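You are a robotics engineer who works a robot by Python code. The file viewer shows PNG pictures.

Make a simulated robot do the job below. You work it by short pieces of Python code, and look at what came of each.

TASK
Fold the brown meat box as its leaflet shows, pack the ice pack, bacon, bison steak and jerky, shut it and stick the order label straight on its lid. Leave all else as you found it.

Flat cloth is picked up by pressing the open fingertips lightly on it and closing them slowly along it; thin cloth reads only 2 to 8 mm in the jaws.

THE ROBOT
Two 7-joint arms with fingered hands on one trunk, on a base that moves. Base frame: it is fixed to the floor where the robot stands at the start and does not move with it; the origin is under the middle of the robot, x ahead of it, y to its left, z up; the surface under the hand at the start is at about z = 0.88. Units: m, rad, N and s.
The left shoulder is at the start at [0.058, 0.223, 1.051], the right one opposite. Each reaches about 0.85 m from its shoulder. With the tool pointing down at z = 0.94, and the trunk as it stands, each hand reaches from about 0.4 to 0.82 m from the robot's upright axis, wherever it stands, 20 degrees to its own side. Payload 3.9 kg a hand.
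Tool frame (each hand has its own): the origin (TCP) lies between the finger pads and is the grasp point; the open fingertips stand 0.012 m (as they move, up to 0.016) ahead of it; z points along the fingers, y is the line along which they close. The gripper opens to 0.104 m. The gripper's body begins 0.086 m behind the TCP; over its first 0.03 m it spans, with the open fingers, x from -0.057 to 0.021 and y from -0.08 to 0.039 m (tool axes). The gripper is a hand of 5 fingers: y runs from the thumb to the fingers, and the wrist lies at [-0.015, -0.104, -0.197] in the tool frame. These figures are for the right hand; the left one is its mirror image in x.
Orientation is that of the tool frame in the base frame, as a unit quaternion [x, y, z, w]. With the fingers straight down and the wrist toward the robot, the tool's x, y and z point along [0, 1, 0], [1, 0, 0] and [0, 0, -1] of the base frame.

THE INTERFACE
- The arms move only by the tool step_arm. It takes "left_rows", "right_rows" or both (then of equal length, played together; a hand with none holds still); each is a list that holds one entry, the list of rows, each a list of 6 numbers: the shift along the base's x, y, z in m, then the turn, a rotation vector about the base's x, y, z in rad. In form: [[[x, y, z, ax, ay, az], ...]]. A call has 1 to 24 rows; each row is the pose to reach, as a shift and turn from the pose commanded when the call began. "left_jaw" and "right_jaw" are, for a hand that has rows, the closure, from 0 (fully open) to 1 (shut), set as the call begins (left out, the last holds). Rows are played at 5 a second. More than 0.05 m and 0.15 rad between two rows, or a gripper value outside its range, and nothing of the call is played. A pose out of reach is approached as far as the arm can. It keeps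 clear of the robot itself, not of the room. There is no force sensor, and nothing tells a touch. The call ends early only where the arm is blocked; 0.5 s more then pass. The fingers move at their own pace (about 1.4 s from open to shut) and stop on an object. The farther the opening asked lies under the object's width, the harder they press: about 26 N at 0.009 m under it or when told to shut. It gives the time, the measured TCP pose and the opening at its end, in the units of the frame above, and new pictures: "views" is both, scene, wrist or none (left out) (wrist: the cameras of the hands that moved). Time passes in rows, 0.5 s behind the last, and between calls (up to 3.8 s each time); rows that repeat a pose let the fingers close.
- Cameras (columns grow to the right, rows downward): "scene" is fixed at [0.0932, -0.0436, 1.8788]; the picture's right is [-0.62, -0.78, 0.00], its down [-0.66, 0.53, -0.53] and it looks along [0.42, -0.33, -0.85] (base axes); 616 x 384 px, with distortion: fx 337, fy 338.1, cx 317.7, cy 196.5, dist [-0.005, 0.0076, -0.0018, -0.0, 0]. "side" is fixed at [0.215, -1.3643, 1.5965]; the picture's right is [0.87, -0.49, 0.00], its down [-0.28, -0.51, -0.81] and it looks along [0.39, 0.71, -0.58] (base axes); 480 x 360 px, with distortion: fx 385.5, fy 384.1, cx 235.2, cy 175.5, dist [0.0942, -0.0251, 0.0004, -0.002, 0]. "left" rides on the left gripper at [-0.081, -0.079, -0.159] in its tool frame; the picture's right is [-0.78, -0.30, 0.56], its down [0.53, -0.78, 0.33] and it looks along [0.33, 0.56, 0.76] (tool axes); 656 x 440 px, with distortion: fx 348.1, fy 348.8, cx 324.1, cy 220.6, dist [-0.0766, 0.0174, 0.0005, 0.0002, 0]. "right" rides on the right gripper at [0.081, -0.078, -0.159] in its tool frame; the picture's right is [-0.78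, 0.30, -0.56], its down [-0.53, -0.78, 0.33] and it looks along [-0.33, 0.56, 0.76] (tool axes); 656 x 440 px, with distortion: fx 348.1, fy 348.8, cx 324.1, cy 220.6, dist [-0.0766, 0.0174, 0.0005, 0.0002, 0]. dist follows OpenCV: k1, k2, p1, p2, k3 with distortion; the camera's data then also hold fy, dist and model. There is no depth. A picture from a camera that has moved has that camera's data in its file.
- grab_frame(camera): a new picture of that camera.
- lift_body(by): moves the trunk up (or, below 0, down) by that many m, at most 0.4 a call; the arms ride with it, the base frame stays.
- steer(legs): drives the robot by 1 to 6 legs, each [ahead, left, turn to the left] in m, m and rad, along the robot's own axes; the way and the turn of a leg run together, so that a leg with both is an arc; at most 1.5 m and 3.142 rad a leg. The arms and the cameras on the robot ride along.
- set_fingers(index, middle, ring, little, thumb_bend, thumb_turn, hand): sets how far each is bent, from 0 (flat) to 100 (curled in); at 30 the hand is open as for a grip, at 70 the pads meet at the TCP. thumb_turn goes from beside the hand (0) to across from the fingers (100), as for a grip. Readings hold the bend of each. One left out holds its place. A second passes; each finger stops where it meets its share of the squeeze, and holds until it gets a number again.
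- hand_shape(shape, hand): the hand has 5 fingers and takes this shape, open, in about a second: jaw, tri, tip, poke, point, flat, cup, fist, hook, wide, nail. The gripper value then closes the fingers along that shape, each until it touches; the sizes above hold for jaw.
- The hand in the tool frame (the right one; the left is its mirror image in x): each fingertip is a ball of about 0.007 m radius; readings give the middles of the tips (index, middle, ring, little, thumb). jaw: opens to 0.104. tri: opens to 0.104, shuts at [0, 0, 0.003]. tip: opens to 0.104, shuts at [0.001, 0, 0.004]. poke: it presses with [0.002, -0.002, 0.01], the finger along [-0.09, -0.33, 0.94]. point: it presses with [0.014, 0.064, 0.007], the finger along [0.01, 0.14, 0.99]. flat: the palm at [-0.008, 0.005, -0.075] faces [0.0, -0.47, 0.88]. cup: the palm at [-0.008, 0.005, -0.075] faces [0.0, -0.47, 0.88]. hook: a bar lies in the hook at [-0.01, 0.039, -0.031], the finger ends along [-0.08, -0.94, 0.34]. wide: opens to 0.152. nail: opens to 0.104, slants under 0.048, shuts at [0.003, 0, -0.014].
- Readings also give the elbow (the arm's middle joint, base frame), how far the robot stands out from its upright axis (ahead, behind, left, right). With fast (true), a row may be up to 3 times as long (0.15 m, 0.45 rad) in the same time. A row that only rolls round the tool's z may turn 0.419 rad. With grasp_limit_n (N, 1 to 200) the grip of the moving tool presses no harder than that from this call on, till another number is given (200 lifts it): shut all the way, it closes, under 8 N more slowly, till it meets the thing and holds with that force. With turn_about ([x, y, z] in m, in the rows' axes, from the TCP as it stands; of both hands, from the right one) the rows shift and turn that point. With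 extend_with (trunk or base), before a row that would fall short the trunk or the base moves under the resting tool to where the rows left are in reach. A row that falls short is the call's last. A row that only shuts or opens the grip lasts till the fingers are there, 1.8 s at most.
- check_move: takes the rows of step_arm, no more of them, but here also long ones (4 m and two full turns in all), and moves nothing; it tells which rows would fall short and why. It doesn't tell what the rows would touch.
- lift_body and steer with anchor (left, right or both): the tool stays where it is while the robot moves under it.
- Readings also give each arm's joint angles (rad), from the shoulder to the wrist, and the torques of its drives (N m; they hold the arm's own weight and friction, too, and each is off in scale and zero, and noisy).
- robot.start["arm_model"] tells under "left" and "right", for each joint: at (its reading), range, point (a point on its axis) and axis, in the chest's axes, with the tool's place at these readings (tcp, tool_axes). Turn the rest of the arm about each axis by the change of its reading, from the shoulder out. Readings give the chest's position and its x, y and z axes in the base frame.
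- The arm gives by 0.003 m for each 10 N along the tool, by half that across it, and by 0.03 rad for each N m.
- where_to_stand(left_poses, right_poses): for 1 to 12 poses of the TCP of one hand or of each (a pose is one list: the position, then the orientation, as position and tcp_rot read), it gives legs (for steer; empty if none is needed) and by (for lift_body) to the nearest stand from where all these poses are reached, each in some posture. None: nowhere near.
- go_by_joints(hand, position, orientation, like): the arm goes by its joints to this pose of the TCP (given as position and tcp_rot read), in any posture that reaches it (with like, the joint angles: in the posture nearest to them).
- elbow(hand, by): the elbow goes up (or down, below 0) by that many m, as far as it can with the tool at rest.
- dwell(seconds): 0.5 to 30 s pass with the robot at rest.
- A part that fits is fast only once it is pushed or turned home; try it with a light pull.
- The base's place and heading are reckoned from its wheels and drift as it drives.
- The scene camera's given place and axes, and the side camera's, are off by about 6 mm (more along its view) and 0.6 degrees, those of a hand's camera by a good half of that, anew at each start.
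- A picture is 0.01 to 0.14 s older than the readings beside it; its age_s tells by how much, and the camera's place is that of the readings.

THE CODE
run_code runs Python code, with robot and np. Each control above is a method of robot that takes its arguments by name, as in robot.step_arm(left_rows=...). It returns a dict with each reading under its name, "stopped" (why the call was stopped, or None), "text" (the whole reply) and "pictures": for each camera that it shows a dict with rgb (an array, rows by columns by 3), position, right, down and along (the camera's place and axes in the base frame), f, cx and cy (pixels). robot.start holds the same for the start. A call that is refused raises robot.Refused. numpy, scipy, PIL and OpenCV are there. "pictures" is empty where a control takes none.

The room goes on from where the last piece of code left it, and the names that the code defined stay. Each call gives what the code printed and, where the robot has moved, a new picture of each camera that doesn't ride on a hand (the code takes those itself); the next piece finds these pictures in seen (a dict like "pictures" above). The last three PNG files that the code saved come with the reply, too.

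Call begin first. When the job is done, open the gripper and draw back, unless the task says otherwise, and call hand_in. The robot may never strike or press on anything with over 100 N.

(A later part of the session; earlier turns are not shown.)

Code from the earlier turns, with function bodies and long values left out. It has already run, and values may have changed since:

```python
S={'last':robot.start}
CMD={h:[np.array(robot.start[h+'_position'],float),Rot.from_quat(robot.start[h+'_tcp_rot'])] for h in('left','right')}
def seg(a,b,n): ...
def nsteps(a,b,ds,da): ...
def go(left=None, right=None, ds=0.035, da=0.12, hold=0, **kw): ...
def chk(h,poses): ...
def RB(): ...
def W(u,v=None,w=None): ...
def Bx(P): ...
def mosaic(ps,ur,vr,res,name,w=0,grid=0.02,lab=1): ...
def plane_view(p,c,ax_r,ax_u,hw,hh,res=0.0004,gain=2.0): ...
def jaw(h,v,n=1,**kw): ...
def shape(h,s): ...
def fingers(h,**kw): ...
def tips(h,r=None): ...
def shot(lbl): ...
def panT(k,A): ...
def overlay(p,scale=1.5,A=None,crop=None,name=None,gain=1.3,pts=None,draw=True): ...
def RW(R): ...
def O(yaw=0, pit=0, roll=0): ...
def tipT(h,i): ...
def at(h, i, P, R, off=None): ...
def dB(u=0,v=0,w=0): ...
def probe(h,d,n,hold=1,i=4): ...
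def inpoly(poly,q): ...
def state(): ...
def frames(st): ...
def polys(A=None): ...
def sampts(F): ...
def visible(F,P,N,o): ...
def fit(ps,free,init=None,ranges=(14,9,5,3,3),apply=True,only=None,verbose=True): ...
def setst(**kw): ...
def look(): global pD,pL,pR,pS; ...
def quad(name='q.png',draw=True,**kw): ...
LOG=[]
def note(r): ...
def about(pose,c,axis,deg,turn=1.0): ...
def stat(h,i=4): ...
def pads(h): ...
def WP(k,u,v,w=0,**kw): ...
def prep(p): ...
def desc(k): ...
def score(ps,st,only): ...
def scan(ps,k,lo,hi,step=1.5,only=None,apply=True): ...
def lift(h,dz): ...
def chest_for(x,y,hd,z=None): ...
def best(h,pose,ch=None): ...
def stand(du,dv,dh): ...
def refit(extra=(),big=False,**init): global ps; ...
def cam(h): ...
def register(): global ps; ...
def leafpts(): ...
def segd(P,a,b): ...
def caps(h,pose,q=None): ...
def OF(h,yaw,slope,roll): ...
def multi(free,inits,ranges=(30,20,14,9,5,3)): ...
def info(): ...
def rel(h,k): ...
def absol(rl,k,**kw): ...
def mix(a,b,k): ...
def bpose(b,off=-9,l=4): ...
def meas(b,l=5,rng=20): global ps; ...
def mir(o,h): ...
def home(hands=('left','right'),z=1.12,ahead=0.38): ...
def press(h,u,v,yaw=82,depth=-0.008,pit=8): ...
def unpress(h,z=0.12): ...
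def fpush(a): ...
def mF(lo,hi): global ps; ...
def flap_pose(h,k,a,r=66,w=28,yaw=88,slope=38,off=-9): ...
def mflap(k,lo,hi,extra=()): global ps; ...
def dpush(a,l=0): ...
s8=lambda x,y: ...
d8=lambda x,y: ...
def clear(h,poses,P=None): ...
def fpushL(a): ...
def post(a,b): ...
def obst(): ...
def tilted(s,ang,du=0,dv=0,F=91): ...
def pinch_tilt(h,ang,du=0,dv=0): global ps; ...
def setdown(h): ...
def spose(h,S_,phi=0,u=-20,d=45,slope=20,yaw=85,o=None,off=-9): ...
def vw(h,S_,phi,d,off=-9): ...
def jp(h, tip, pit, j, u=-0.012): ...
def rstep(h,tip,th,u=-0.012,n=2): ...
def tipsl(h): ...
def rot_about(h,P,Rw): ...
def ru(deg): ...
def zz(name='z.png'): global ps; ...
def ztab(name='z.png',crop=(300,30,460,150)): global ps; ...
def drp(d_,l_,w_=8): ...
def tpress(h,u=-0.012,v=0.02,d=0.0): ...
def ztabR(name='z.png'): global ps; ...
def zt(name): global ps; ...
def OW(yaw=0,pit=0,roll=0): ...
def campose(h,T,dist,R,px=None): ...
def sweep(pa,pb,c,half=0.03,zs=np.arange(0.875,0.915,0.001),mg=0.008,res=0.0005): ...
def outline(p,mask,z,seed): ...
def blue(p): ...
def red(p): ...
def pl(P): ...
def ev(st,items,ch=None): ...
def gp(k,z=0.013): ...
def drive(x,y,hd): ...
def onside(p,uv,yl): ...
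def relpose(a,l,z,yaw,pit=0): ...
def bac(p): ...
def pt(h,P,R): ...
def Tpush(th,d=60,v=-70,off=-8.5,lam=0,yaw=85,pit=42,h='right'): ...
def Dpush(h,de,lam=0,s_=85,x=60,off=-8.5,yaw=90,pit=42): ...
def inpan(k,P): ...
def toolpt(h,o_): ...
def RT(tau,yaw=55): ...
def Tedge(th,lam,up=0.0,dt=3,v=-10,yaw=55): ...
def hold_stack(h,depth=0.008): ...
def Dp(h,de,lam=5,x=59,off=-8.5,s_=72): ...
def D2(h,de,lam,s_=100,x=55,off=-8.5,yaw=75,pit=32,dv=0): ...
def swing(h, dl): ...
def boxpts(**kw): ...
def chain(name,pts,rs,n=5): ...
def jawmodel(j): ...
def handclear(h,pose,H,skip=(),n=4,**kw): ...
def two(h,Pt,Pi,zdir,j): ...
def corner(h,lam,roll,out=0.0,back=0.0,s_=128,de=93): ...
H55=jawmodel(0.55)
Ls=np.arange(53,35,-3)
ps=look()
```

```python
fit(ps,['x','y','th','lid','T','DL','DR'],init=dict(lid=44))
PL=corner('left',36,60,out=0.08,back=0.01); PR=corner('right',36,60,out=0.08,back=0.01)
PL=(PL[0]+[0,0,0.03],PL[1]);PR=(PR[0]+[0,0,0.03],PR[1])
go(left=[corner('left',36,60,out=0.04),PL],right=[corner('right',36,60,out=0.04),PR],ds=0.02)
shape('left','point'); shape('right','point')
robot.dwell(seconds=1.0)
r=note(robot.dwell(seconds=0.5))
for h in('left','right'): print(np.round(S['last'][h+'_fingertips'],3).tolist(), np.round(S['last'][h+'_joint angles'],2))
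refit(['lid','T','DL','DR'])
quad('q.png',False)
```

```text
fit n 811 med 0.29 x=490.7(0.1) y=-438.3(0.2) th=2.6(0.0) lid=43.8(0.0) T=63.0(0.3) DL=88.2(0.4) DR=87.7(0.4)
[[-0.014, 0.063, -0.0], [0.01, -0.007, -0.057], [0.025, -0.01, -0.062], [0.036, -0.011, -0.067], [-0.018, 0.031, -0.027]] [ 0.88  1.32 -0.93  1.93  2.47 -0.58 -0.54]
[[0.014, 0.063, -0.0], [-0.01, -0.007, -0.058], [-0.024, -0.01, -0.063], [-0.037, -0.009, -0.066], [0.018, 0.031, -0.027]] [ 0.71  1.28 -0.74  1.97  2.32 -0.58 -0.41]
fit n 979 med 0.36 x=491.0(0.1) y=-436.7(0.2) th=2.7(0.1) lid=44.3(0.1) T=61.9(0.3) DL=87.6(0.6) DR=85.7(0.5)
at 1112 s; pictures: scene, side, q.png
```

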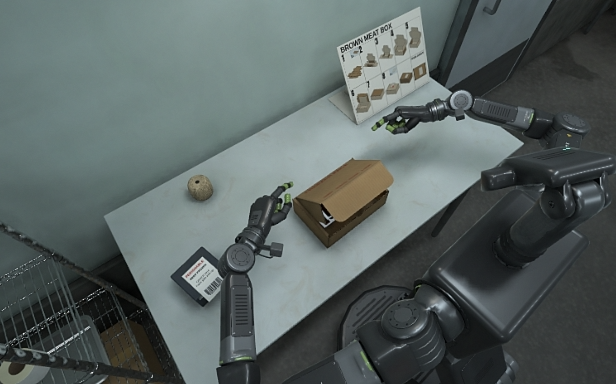

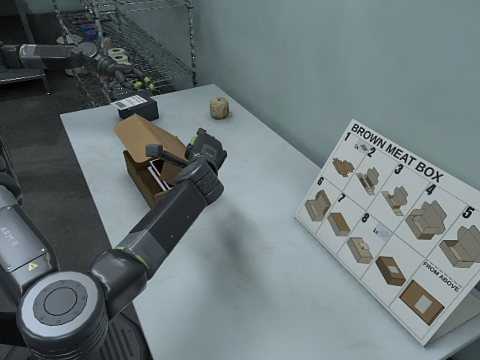

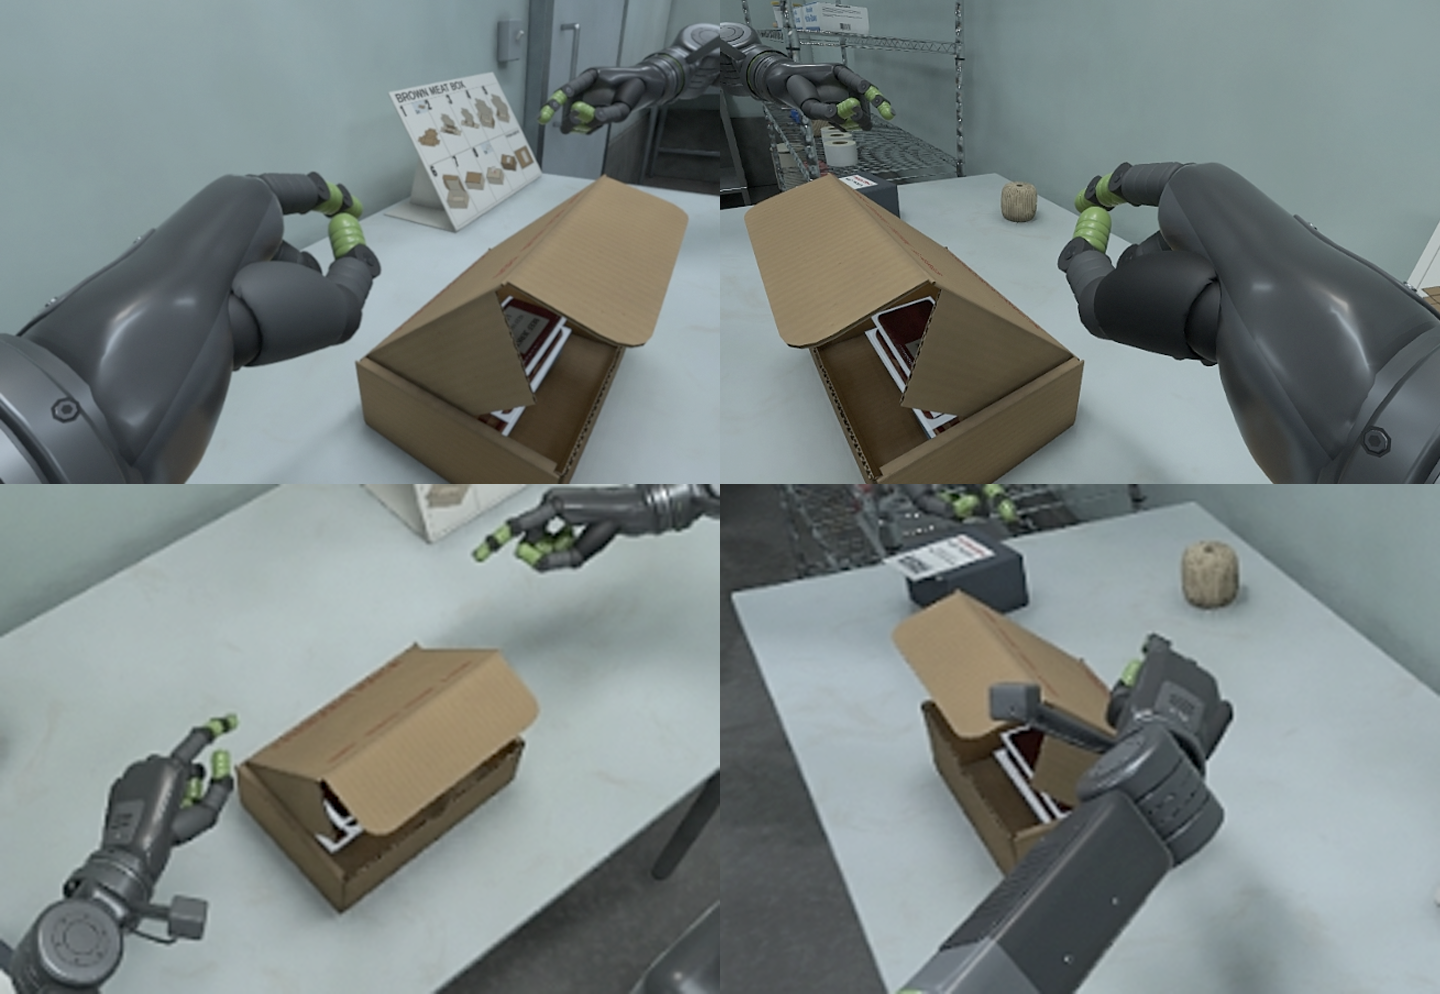

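```python
def pointmodel():
    H=chain('idx',[(0.012,0.017,-0.069),(0.013,0.052,-0.04),(0.014,0.063,0.0)],[0.011,0.009,0.007])
    for n_,x0,x1,dz in[('mid',-0.011,-0.010,0),('ring',-0.031,-0.024,-0.004),('lit',-0.05,-0.037,-0.008)]:
        H+=chain(n_,[(x0,0.017,-0.069+dz/2),(x0,0.014,-0.022+dz),((x0+x1)/2,-0.014,-0.028+dz),(x1,-0.008,-0.058+dz)],[0.011,0.010,0.009,0.007])
    H+=chain('th',[(0.004,-0.035,-0.095),(0.012,-0.018,-0.05),(0.016,0.005,-0.028),(0.018,0.031,-0.027)],[0.02,0.016,0.011,0.007])
    for x in(0.005,-0.02,-0.04): H+=chain('palm',[(x,0.012,-0.075),(x*0.7-0.005,-0.05,-0.125)],[0.016,0.022])
    H+=chain('wrist',[(-0.015,-0.05,-0.125),(-0.015,-0.104,-0.197)],[0.033,0.045])+[('cam',np.array([0.081,-0.078,-0.159]),0.02)]
    return H
HP=pointmodel()
def Lp(lam,o,s=70,v=15,off=-8.0,h='left'): return pt(h,WP('lid',169.5+s,v,off,lid=lam),O(*o))
def Tp(th,lam,o,d=50,v=-15,off=-8.0,h='right'): return pt(h,WP('T',338.5+d,v,off,T=th,lid=lam),O(*o))
st0=(0.059,-0.463,0.058)
print('LEFT')
for o in [(-45,10,0),(-60,10,0),(-60,25,0),(-75,15,0),(-75,25,-15),(-75,25,15),(-90,20,0),(-90,20,-15),(-90,20,15)]:
    print(o,[handclear('left',Lp(l,o),HP,skip=('idxtip','idx1'),n=1,lid=l,T=t) for l,t in((44,62),(57,62),(70,104))],ev(st0,[('left',Lp(l,o)) for l in(44,70,90)]))
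print('RIGHT')
for o in [(0,20,0),(15,20,0),(15,35,0),(30,20,0),(30,35,0),(45,30,0),(45,45,0),(60,30,-15),(60,30,15),(60,45,15),(60,45,-15)]:
    print(o,[handclear('right',Tp(t,l,o),HP,skip=('idxtip',),n=2,lid=l,T=t) for l,t in((57,62),(57,104),(66,104))],ev(st0,[('right',Tp(t,l,o)) for l,t in((57,62),(66,104))]))
```

```text
LEFT
(-45, 10, 0) [[('th0', 'lid', -16)], [('th1', 'lid', -10)], [('th2', 'lid', 0)]] [0.4  0.34 0.34]
(-60, 10, 0) [[('th1', 'lid', -12)], [('th2', 'lid', -5)], [('th2', 'lid', 3)]] [0.57 0.5  0.5 ]
(-60, 25, 0) [[('th0', 'DL', -17)], [('th0', 'lid', -16)], [('th1', 'lid', -11)]] [0.53 0.49 0.5 ]
(-75, 15, 0) [[('th2', 'lid', -7)], [('th2', 'lid', -2)], [('th2', 'lid', 2)]] [0.77 0.7  0.7 ]
(-75, 25, -15) [[('th2', 'lid', -10)], [('th2', 'lid', -8)], [('mid2', 'lid', -8)]] [0.66 0.62 0.57]
(-75, 25, 15) [[('th0', 'lid', -15)], [('th1', 'lid', -14)], [('th1', 'lid', -10)]] [0.57 0.52 0.53]
(-90, 20, 0) [[('th2', 'lid', 0)], [('th2', 'lid', 1)], [('th2', 'lid', 2)]] [0.76 0.71 0.66]
(-90, 20, -15) [[('th2', 'lid', 5)], [('th2', 'lid', 5)], [('mid2', 'lid', 2)]] [0.61 0.67 0.64]
(-90, 20, 15) [[('th2', 'lid', -5)], [('th2', 'lid', -3)], [('th2', 'lid', 0)]] [0.79 0.74 0.74]
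RIGHT
(0, 20, 0) [[('idx1', 'T', 8), ('mid1', 'T', 31)], [('idx1', 'T', 6), ('idx0', 'T', 39)], [('idx1', 'T', 5), ('idx0', 'T', 35)]] [-1.    0.02]
(15, 20, 0) [[('idx1', 'T', 8), ('mid1', 'T', 25)], [('idx1', 'T', 5), ('lit1', 'T', 36)], [('idx1', 'T', 4), ('idx0', 'T', 33)]] [-1 -1]
(15, 35, 0) [[('idx1', 'T', 8), ('ring1', 'T', 15)], [('idx1', 'T', 7), ('lit1', 'T', 33)], [('idx1', 'T', 6), ('lit1', 'F', 28)]] [-1.  0.]
(30, 20, 0) [[('idx1', 'T', 8), ('lit1', 'T', 16)], [('idx1', 'T', 5), ('lit1', 'T', 16)], [('idx1', 'T', 4), ('lit1', 'T', 14)]] [-1 -1]
(30, 35, 0) [[('lit1', 'T', 4), ('ring1', 'T', 5)], [('idx1', 'T', 6), ('lit1', 'T', 13)], [('idx1', 'T', 5), ('lit1', 'F', 10)]] [-1 -1]
(45, 30, 0) [[('lit1', 'T', -2), ('ring1', 'T', 0)], [('lit1', 'T', -6), ('lit0', 'T', -2)], [('lit1', 'T', -6), ('lit0', 'T', -3)]] [-1.    0.01]
(45, 45, 0) [[('mid1', 'T', -9), ('lit0', 'T', -8)], [('lit1', 'T', -9), ('lit0', 'T', -6)], [('lit1', 'T', -9), ('ring1', 'F', -6)]] [-1.    0.15]
(60, 30, -15) [[('ring1', 'T', 3), ('mid1', 'T', 3)], [('lit1', 'T', -8), ('lit0', 'T', -5)], [('lit0', 'T', -9), ('lit1', 'T', -8)]] [-1.    0.03]
(60, 30, 15) [[('ring0', 'T', -9), ('lit0', 'T', -8)], [('palm0', 'DR', -12), ('ring0', 'T', -8)], [('palm0', 'DR', -12), ('ring2', 'T', -8)]] [0.18 0.33]
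(60, 45, 15) [[('ring0', 'T', -10), ('palm0', 'T', -9)], [('palm0', 'DR', -14), ('mid0', 'T', -10)], [('palm0', 'DR', -14), ('mid1', 'F', -9)]] [0.27 0.45]
(60, 45, -15) [[('lit1', 'T', -10), ('mid1', 'T', -9)], [('lit1', 'T', -9), ('lit0', 'T', -8)], [('lit0', 'T', -10), ('lit1', 'T', -9)]] [-1.    0.17]
at 1112 s; pictures: none, as the robot has not moved
```

```python
for x in (-0.02,-0.08,-0.14,-0.2):
    st=(x,-0.465,0.045); print('x',x)
    for o in [(-90,5,-15),(-75,0,-15),(-75,5,-25),(-60,-5,-15)]:
        print('  L',o,[handclear('left',Lp(l,o),HP,skip=('idxtip','idx1'),n=1,lid=l,T=t) for l,t in((44,62),(57,62),(70,104))] if x==-0.02 else '',ev(st,[('left',Lp(l,o)) for l in(44,70,90)]))
    for o in [(0,25,0),(15,25,0),(25,25,0),(25,35,0)]:
        print('  R',o,ev(st,[('right',Tp(t,l,o)) for l,t in((50,62),(66,104))]))
```

```text
x -0.02
  L (-90, 5, -15) [[('th2', 'lid', 16)], [('th2', 'lid', 18)], [('mid1', 'lid', 17)]] [0.46 0.56 0.61]
  L (-75, 0, -15) [[('th2', 'lid', 9)], [('th2', 'lid', 15)], [('mid1', 'lid', 17)]] [0.74 0.79 0.82]
  L (-75, 5, -25) [[('th2', 'lid', 8)], [('mid1', 'lid', 12)], [('mid1', 'lid', 8)]] [0.6  0.66 0.66]
  L (-60, -5, -15) [[('th2', 'lid', 4)], [('th2', 'lid', 12)], [('mid1', 'lid', 16)]] [0.89 0.93 0.96]
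  R (0, 25, 0) [0.04 0.08]
  R (15, 25, 0) [-1.   0.1]
  R (25, 25, 0) [-1.   0.1]
  R (25, 35, 0) [-1.    0.14]
x -0.08
  L (-90, 5, -15)  [-1 -1 -1]
  L (-75, 0, -15)  [0.19 0.59 0.64]
  L (-75, 5, -25)  [-1 -1 -1]
  L (-60, -5, -15)  [0.75 0.82 0.84]
  R (0, 25, 0) [0.22 0.29]
  R (15, 25, 0) [0.15 0.27]
  R (25, 25, 0) [0.16 0.28]
  R (25, 35, 0) [0.15 0.31]
x -0.14
  L (-90, 5, -15)  [-1 -1 -1]
  L (-75, 0, -15)  [-1 -1 -1]
  L (-75, 5, -25)  [-1 -1 -1]
  L (-60, -5, -15)  [-1.    0.09  0.31]
  R (0, 25, 0) [0.39 0.48]
  R (15, 25, 0) [0.34 0.45]
  R (25, 25, 0) [0.36 0.48]
  R (25, 35, 0) [0.35 0.49]
x -0.2
  L (-90, 5, -15)  [-1 -1 -1]
  L (-75, 0, -15)  [-1 -1 -1]
  L (-75, 5, -25)  [-1 -1 -1]
  L (-60, -5, -15)  [-1 -1 -1]
  R (0, 25, 0) [0.58 0.66]
  R (15, 25, 0) [0.55 0.66]
  R (25, 25, 0) [0.59 0.7 ]
  R (25, 35, 0) [0.56 0.7 ]
at 1112 s; pictures: none, as the robot has not moved
```

```python
oL=(-62,-5,-15); oR=(15,25,0)
for x,y,hd in [(-0.09,-0.46,-0.2),(-0.12,-0.46,-0.2),(-0.12,-0.46,-0.35),(-0.12,-0.53,-0.2),(-0.10,-0.55,0.0),(-0.12,-0.55,-0.1),(-0.12,-0.40,-0.3)]:
    st=(x,y,hd)
    print(st,ev(st,[('left',Lp(l,oL)) for l in(44,70,90)]),ev(st,[('right',Tp(t,l,oR)) for l,t in((50,62),(66,104))]))
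```

```text
(-0.09, -0.46, -0.2) [0.84 0.88 0.93] [0.35 0.46]
(-0.12, -0.46, -0.2) [0.79 0.83 0.88] [0.45 0.56]
(-0.12, -0.46, -0.35) [0.82 0.89 0.9 ] [0.56 0.64]
(-0.12, -0.53, -0.2) [0.72 0.78 0.83] [0.57 0.57]
(-0.1, -0.55, 0.0) [0.59 0.72 0.77] [0.41 0.52]
(-0.12, -0.55, -0.1) [0.61 0.73 0.77] [0.54 0.61]
(-0.12, -0.4, -0.3) [0.86 0.9  0.95] [0.47 0.58]
at 1112 s; pictures: none, as the robot has not moved
```

```python
xs=np.array([l['robot x, y, heading'] for l in LOG if 'robot x, y, heading' in l]); print(xs.min(0),xs.max(0))
go(left=(CMD['left'][0]+[0,0.02,0.08],None),right=(CMD['right'][0]+[0,-0.02,0.08],None))
print([ (Bx(tips(h))*1000).round()[:,2].min() for h in('left','right')])
drive(-0.11,-0.46,-0.22)
ps=look(); quad('q.png',True)
```

```text
[-0.1185 -0.6958 -0.422 ] [ 0.1335 -0.2194  0.714 ]
[np.float64(313.0), np.float64(313.0)]
base [-0.1071, -0.4603, -0.222] None [0.492, 0.344, 0.61, 0.61]
at 1115 s; pictures: scene, side, q.png
```

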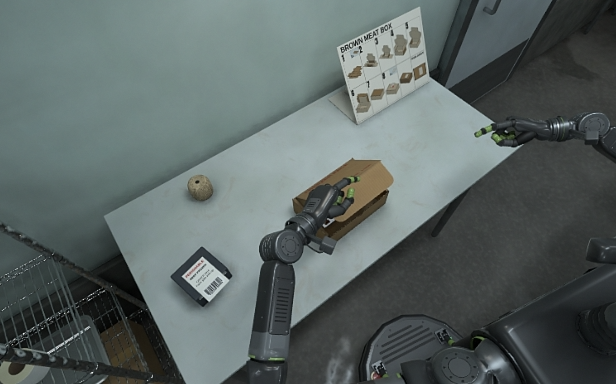

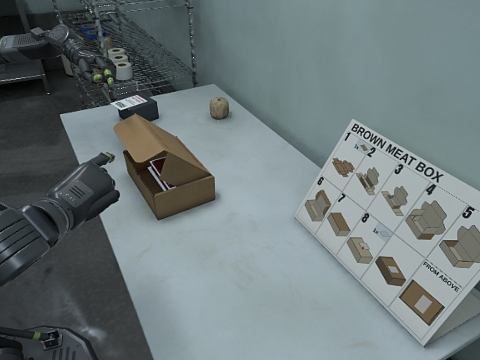

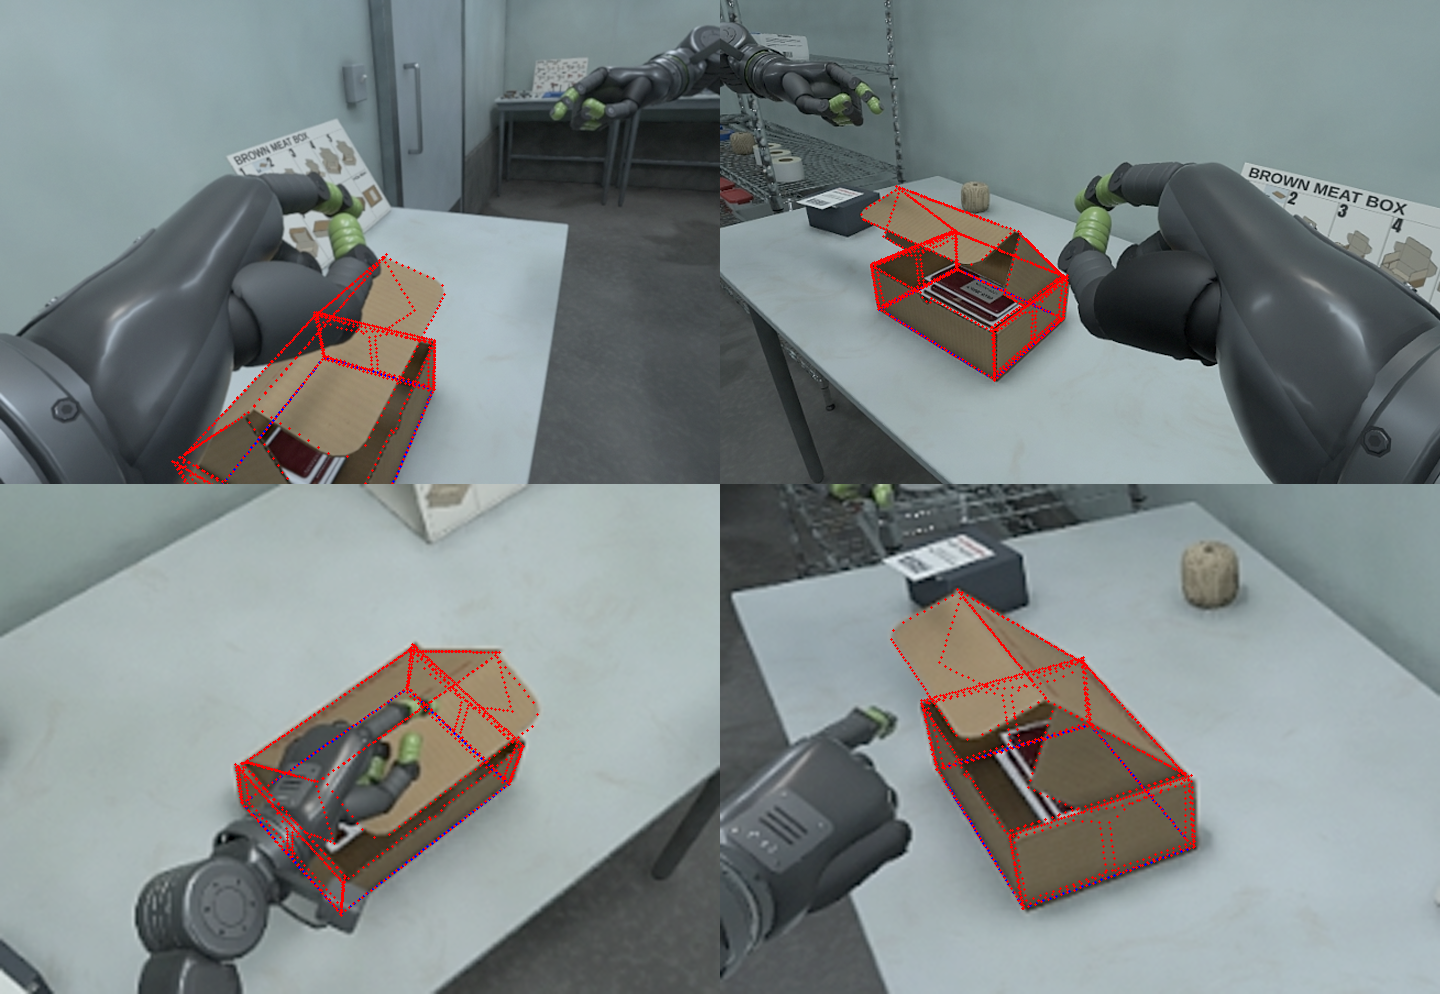

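```python
register()
oL=(-66,-5,-15); oR=(15,25,0)
PL=Lp(44,oL); PLh=(PL[0]+dB(0.02,0,0.10),PL[1])
PR=Tp(62,56,oR); PRh=(PR[0]+dB(-0.06,-0.03,0.08),PR[1])
for h,P in(('left',PLh),('right',PRh)):
    n=nsteps(CMD[h],P,0.035,0.12); path=seg(CMD[h],P,n)
    print(h,n,chk(h,path)[:400]); print(np.round(S['last'][h+'_joint angles'],2), 'best',np.round(best(h,P)[1],2))
    print([handclear(h,q,HP,n=1)[0] for q in path])
```

```text
fit n 451 med 0.51 x=491.0(0.1) y=-437.5(0.2) th=2.9(0.1)
fit n 554 med 0.02 x=492.4(0.3) y=-437.4(0.5) th=2.7(0.2)
left 7 every row is in reach
left fingertips at the last pose, as now bent (base frame): [[0.552, -0.419, 1.121], [0.556, -0.344, 1.176], [0.569, -0.334, 1.178], [0.58, -0.328, 1.179], [0.541, -0.392, 1.151]]
[ 1.04  1.35 -0.86  1.9   2.42 -0.73 -0.32] best [ 1.72  0.53 -1.51  0.68  2.08 -1.46 -0.62]
[('lit1', 'lid', 74), ('lit1', 'lid', 70), ('ring2', 'lid', 70), ('mid2', 'T', 71), ('idxtip', 'T', 75), ('idxtip', 'lid', 80), ('idxtip', 'lid', 86)]
right 8 every row is in reach
right fingertips at the last pose, as now bent (base frame): [[0.329, -0.491, 1.12], [0.253, -0.54, 1.142], [0.253, -0.556, 1.146], [0.256, -0.568, 1.15], [0.289, -0.499, 1.13]]
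[ 0.87  1.33 -0.67  1.95  2.31 -0.73 -0.22] best [ 1.74  0.54 -1.71  2.37  0.53 -1.25  1.56]
[('idxtip', 'T', 212), ('idxtip', 'T', 185), ('idxtip', 'T', 158), ('idxtip', 'T', 133), ('idxtip', 'T', 112), ('idxtip', 'T', 96), ('idxtip', 'T', 84), ('idxtip', 'T', 73)]
at 1115 s; pictures: scene, side
```

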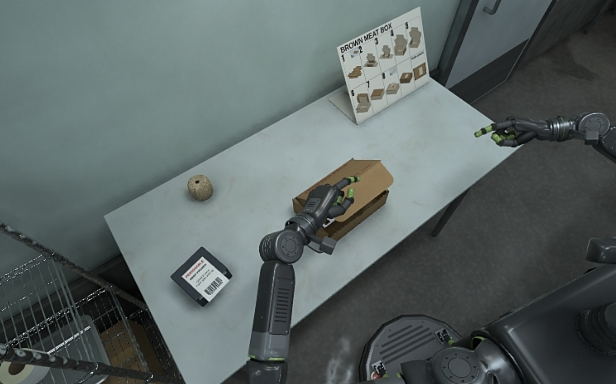

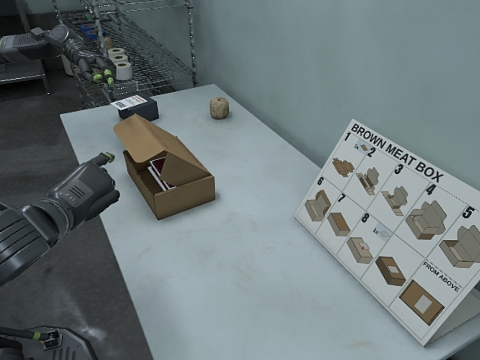

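```python
go(left=PLh,right=PRh,ds=0.03,da=0.1,hold=1)
for h in('left','right'): stat(h,0); print(np.round(S['last'][h+'_joint angles'],2),S['last'][h+'_elbow'])
refit(['lid','T'])
print(chk('left',[Lp(l,oL) for l in(44,50,57,66,78,90)])[:300])
print(chk('right',[Tp(t,l,oR) for l,t in((57,55),(57,62),(57,80),(57,104),(62,104),(67,104))])[:300])
quad('q.png',True)
```

```text
l err [-1.   1.4  1.1] tip [ 60.5  15.1 240.5] tq [13.53, -0.81, 3.81, 0.47, 0.51, 0.55, -0.15]
[ 1.61  0.54 -1.17  0.72  1.8  -1.56 -0.56] [0.2704, -0.1614, 1.2382]
r err [0.6 0.7 0.2] tip [-163.8  -44.1  238.9] tq [10.83, 0.39, 5.76, 1.76, -0.88, 0.31, 0.08]
[ 1.23  0.48 -1.21  2.38  0.46 -1.51  1.13] [0.1, -0.873, 1.1251]
fit n 1074 med 0.33 x=491.5(0.2) y=-435.4(0.1) th=3.0(0.1) lid=43.9(0.1) T=61.9(0.2)
every row is in reach
left fingertips at the last pose, as now bent (base frame): [[0.506, -0.419, 0.972], [0.51, -0.344, 1.027], [0.523, -0.334, 1.029], [0.535, -0.328, 1.03], [0.496, -0.392, 1.002]]
every row is in reach
right fingertips at the last pose, as now bent (base frame): [[0.406, -0.455, 0.98], [0.33, -0.505, 1.002], [0.331, -0.52, 1.006], [0.333, -0.532, 1.01], [0.366, -0.463, 0.991]]
at 1119 s; pictures: scene, side, q.png
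```

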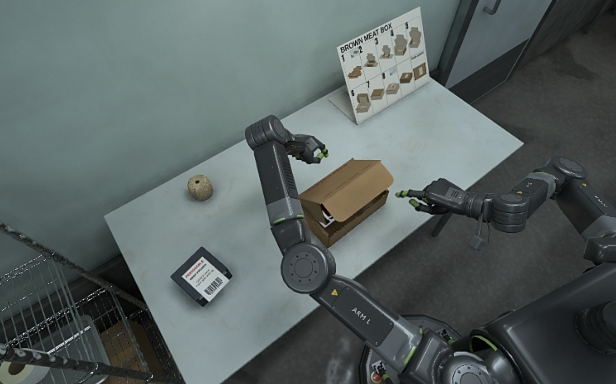

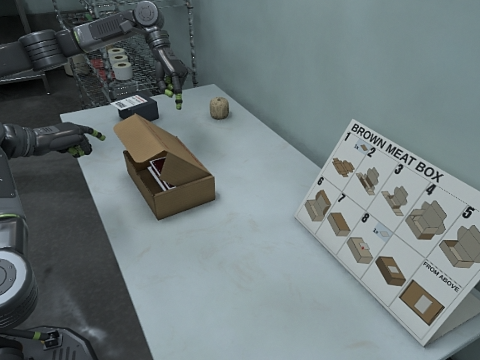

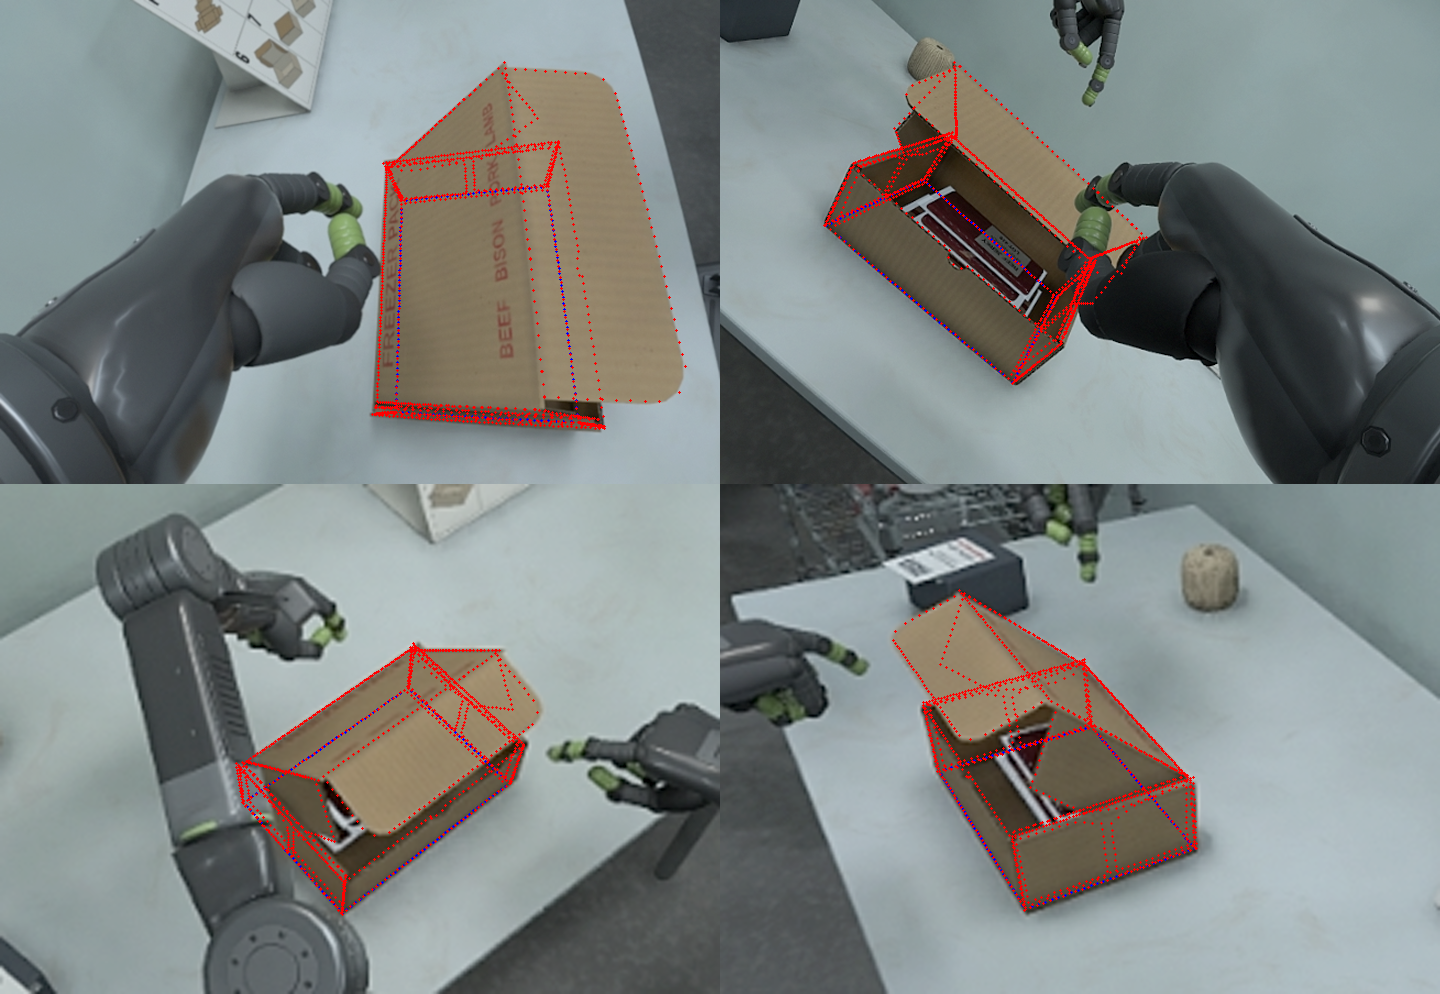

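```python
sL=78;vL=10
P=Lp(44,oL,s=sL,v=vL,off=-25)
go(left=P,ds=0.025)
go(left=[Lp(l,oL,s=sL,v=vL) for l in (44,47,50,53,56)],ds=0.005,hold=1)
stat('left',0)
refit(['lid','T'],lid=54)
quad('q.png',True)
```

```text
l err [0.8 1.4 1.4] tip [ 25.8  10.6 135.2] tq [11.76, 1.29, 4.42, 0.83, 0.5, -0.17, -0.1]
fit n 921 med 0.44 x=490.6(0.2) y=-435.5(0.1) th=3.0(0.1) lid=51.8(0.1) T=62.6(0.2)
at 1122 s; pictures: scene, side, q.png
```

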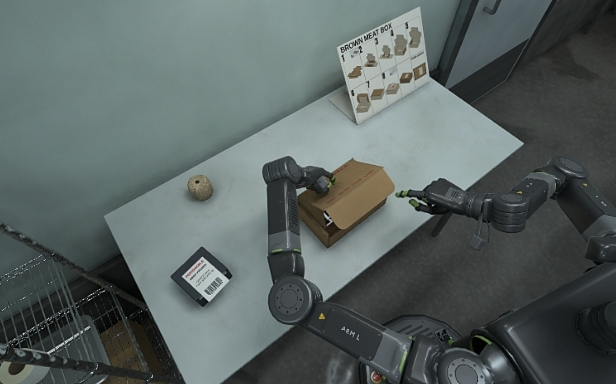

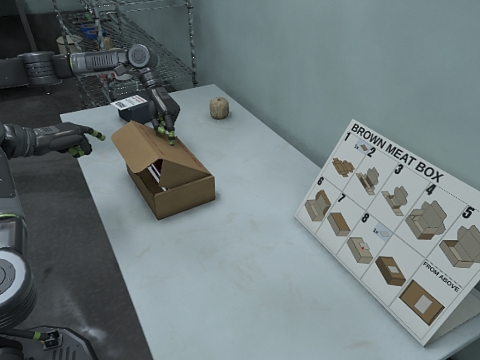

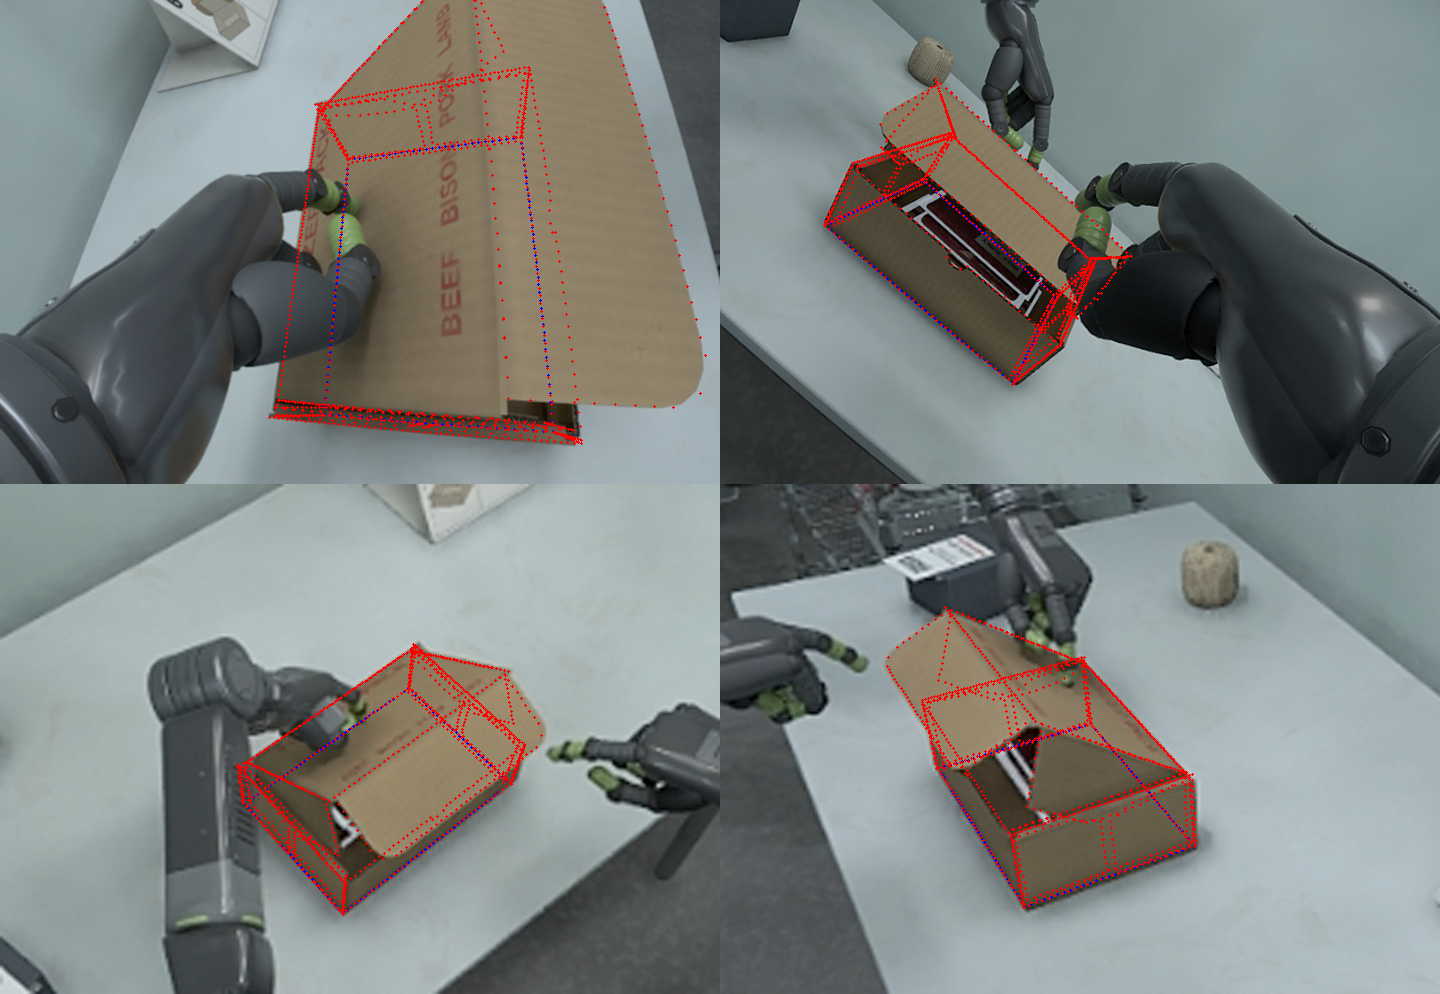

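```python
go(left=[Lp(l,oL,s=sL,v=vL) for l in (58,60)],ds=0.005)
vR=-12
go(right=Tp(62,54,oR,v=vR,off=-28),ds=0.025)
go(right=[Tp(t,56,oR,v=vR) for t in (60,66,72,78,84,90)],ds=0.006,hold=1)
stat('left',0);stat('right',0)
refit(['lid','T'],lid=57,T=84)
print('tipR in T',inpan('T',tips('right')[0]),'tipL in lid',inpan('lid',tips('left')[0]))
quad('q.png',True)
```

```text
l err [-0.1  1.6  0.8] tip [ 21.2  11.7 130.5] tq [12.75, 0.72, 5.16, 0.14, 0.39, 0.56, -0.06]
r err [-1.2  0.3 -0.1] tip [-93.1 -11.6 138.1] tq [12.09, -0.23, 6.21, 1.8, -0.86, 0.15, 0.02]
fit n 779 med 0.50 x=490.4(0.2) y=-435.1(0.1) th=3.0(0.1) lid=58.9(0.1) T=84.2(0.2)
tipR in T [379.9 -12.1  -8.3] tipL in lid [248.   11.3  -9.8]
at 1127 s; pictures: scene, side, q.png
```

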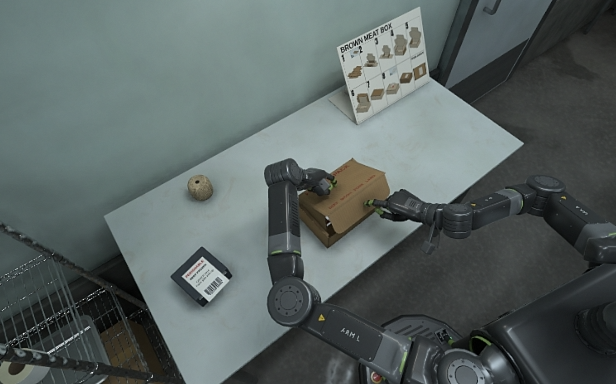

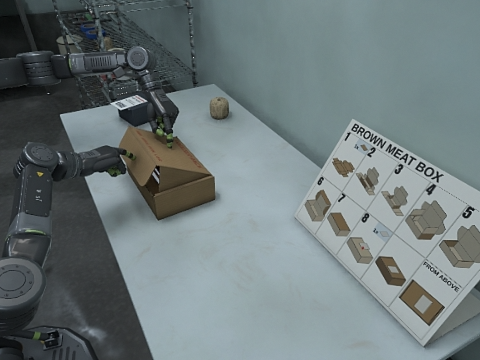

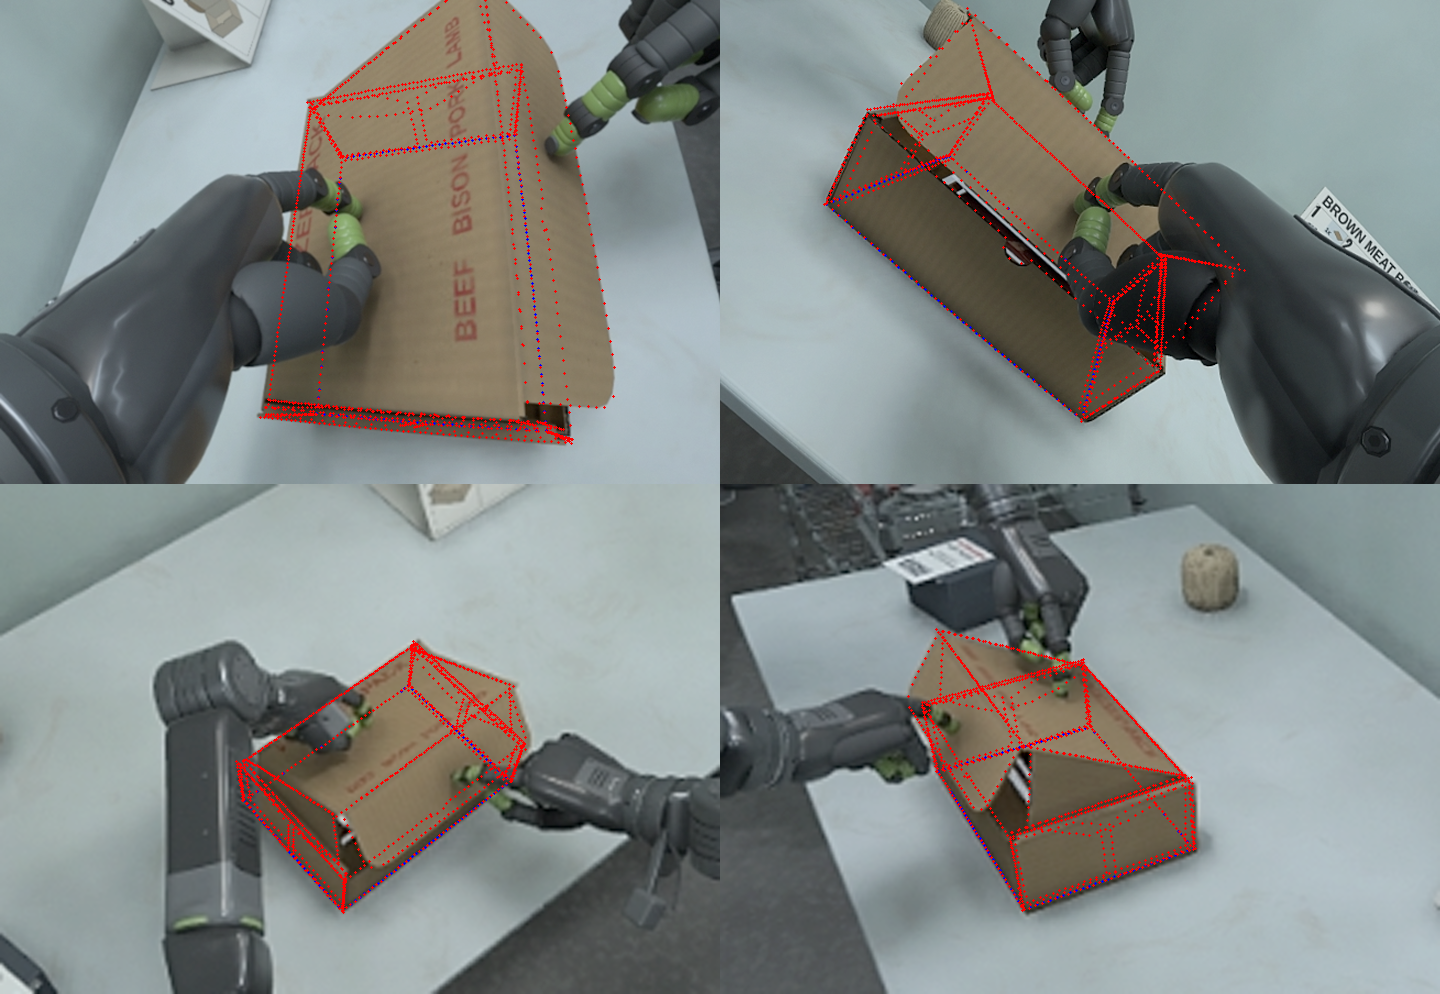

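```python
def Tinfo():
    st=state(); t=Bx(WP('T',416,0,0))*1000; f=Bx(WP('F',-169.5,60,0))*1000
    print('lid %.1f T %.1f  Ttip u,w'%(st['lid'],st['T']),t[[0,2]].round(1),'Ftop u,w',f[[0,2]].round(1),'tipR in T',inpan('T',tips('right')[0]),'tipL in lid',inpan('lid',tips('left')[0]))
go(right=[Tp(t,58.5,oR,v=vR,d=44) for t in (89,94,99)],ds=0.004,hold=1)
refit(['lid','T'],lid=59,T=96); Tinfo()
quad('q.png',True)
```

```text
fit n 731 med 0.52 x=496.1(0.2) y=-434.2(0.1) th=3.9(0.1) lid=61.3(0.1) T=87.0(0.2)
lid 61.3 T 87.0  Ttip u,w [-104.6   94.1] Ftop u,w [-88.6  83. ] tipR in T [377.7 -13.2  -9.7] tipL in lid [252.7   9.5  -9.8]
at 1128 s; pictures: scene, side, q.png
```

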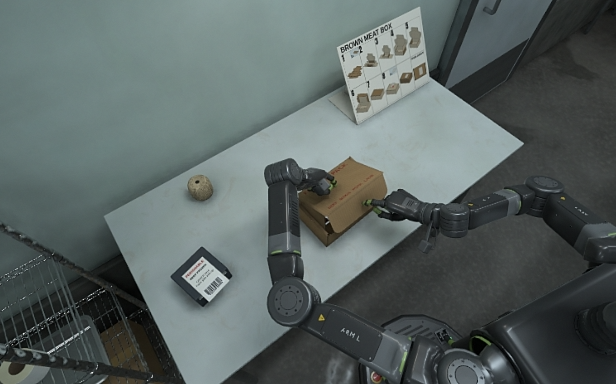

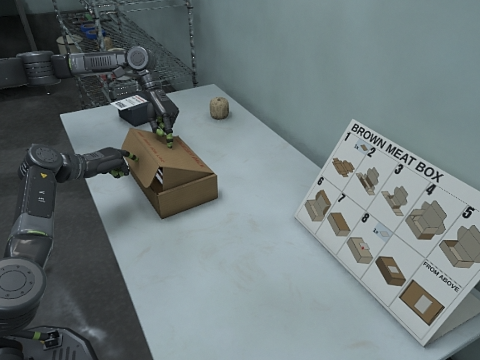

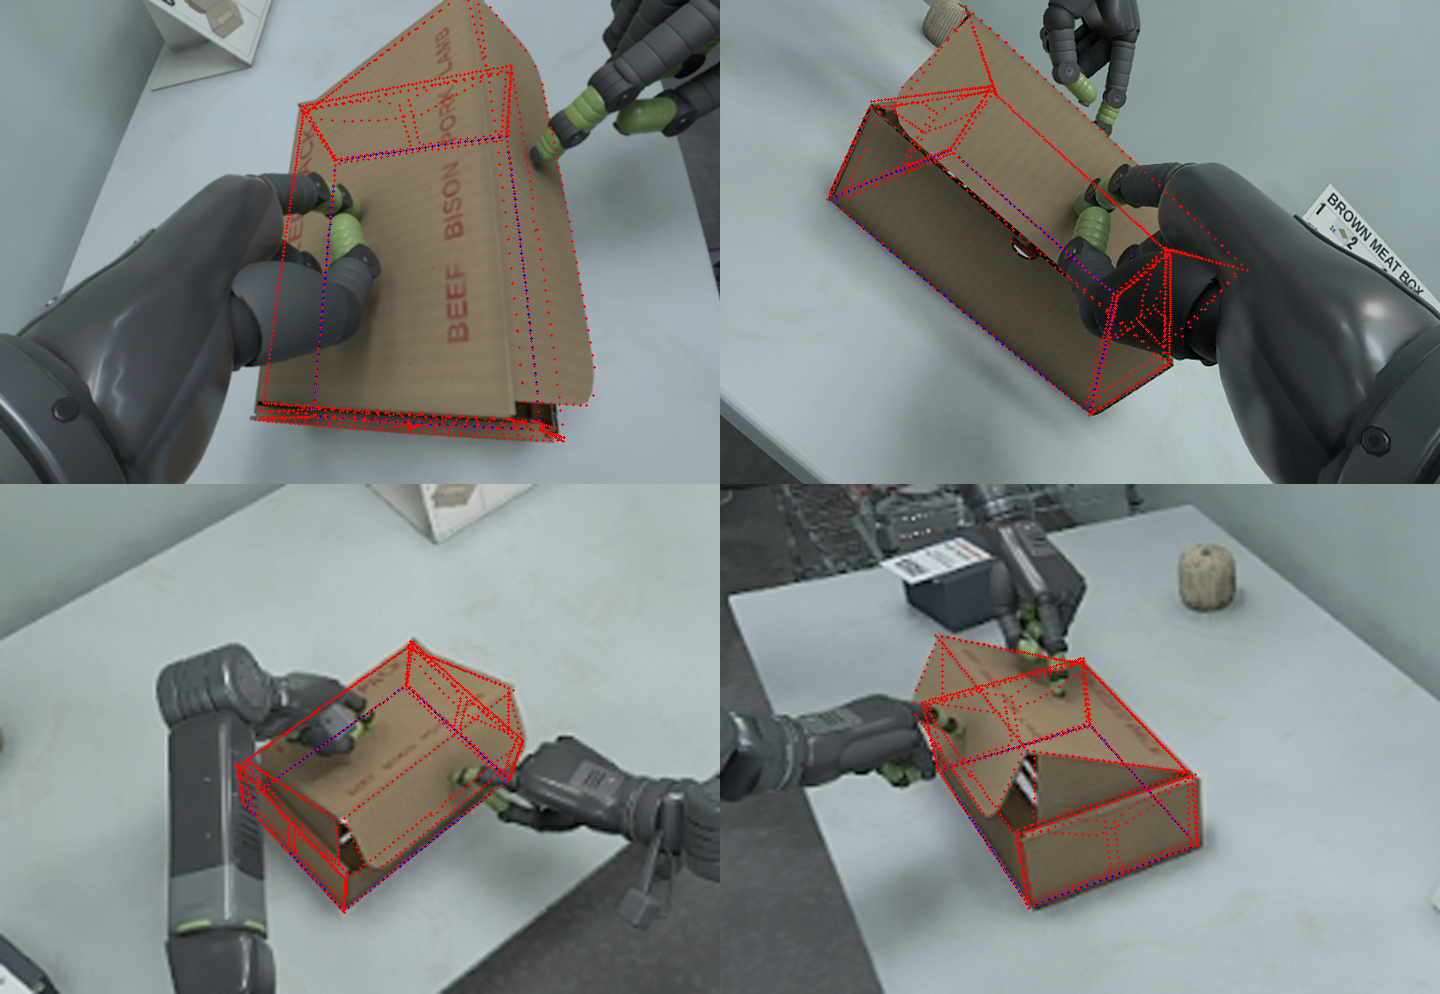

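```python
go(right=[Tp(t,58,oR,v=vR,d=44) for t in (85,72,62)],ds=0.008)
go(right=Tp(62,50,oR,v=vR,off=-60),ds=0.02)
go(left=[Lp(l,oL,s=sL,v=vL) for l in (56,50,44)]+[Lp(44,oL,s=sL,v=vL,off=-25)],ds=0.008,hold=1)
refit(['lid','T'],lid=50,T=63); Tinfo()
def Bs(o,du=0,v=0,w=68): return pt('left',W(0.0875+0.007+du,v/1000,w/1000),O(*o))
st0=tuple(S['last']['robot x, y, heading'])
for o in [(-66,-5,-15),(-66,0,-5),(-75,0,-15),(-80,5,-10),(-70,5,0),(-80,10,0),(-85,10,5)]:
    print(o,handclear('left',Bs(o),HP,skip=('idxtip',),n=3,lid=48),ev(st0,[('left',Bs(o))]))
quad('q.png',True)
```

```text
fit n 827 med 0.52 x=499.5(0.2) y=-433.8(0.1) th=4.0(0.1) lid=57.0(0.1) T=62.2(0.2)
lid 57.0 T 62.2  Ttip u,w [-125.9  132.8] Ftop u,w [-88.6  83. ] tipR in T [364.7 -11.9 -77.2] tipL in lid [243.5   8.8 -41.5]
(-66, -5, -15) [('th2', 'lid', -2), ('th1', 'lid', 0), ('idx1', 'B', 3)] [-1]
(-66, 0, -5) [('th2', 'lid', -9), ('th1', 'lid', -7), ('thtip', 'lid', 0)] [0.66]
(-75, 0, -15) [('th2', 'lid', -1), ('th1', 'lid', 1), ('idx1', 'B', 3)] [-1]
(-80, 5, -10) [('th2', 'lid', -3), ('th1', 'lid', -1), ('idx1', 'B', 2)] [-1]
(-70, 5, 0) [('th1', 'lid', -10), ('th2', 'lid', -10), ('thtip', 'lid', -3)] [0.75]
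(-80, 10, 0) [('th2', 'lid', -10), ('th1', 'lid', -8), ('thtip', 'lid', -2)] [0.31]
(-85, 10, 5) [('th2', 'lid', -8), ('th1', 'lid', -7), ('thtip', 'lid', -2)] [0.31]
at 1133 s; pictures: scene, side, q.png
```

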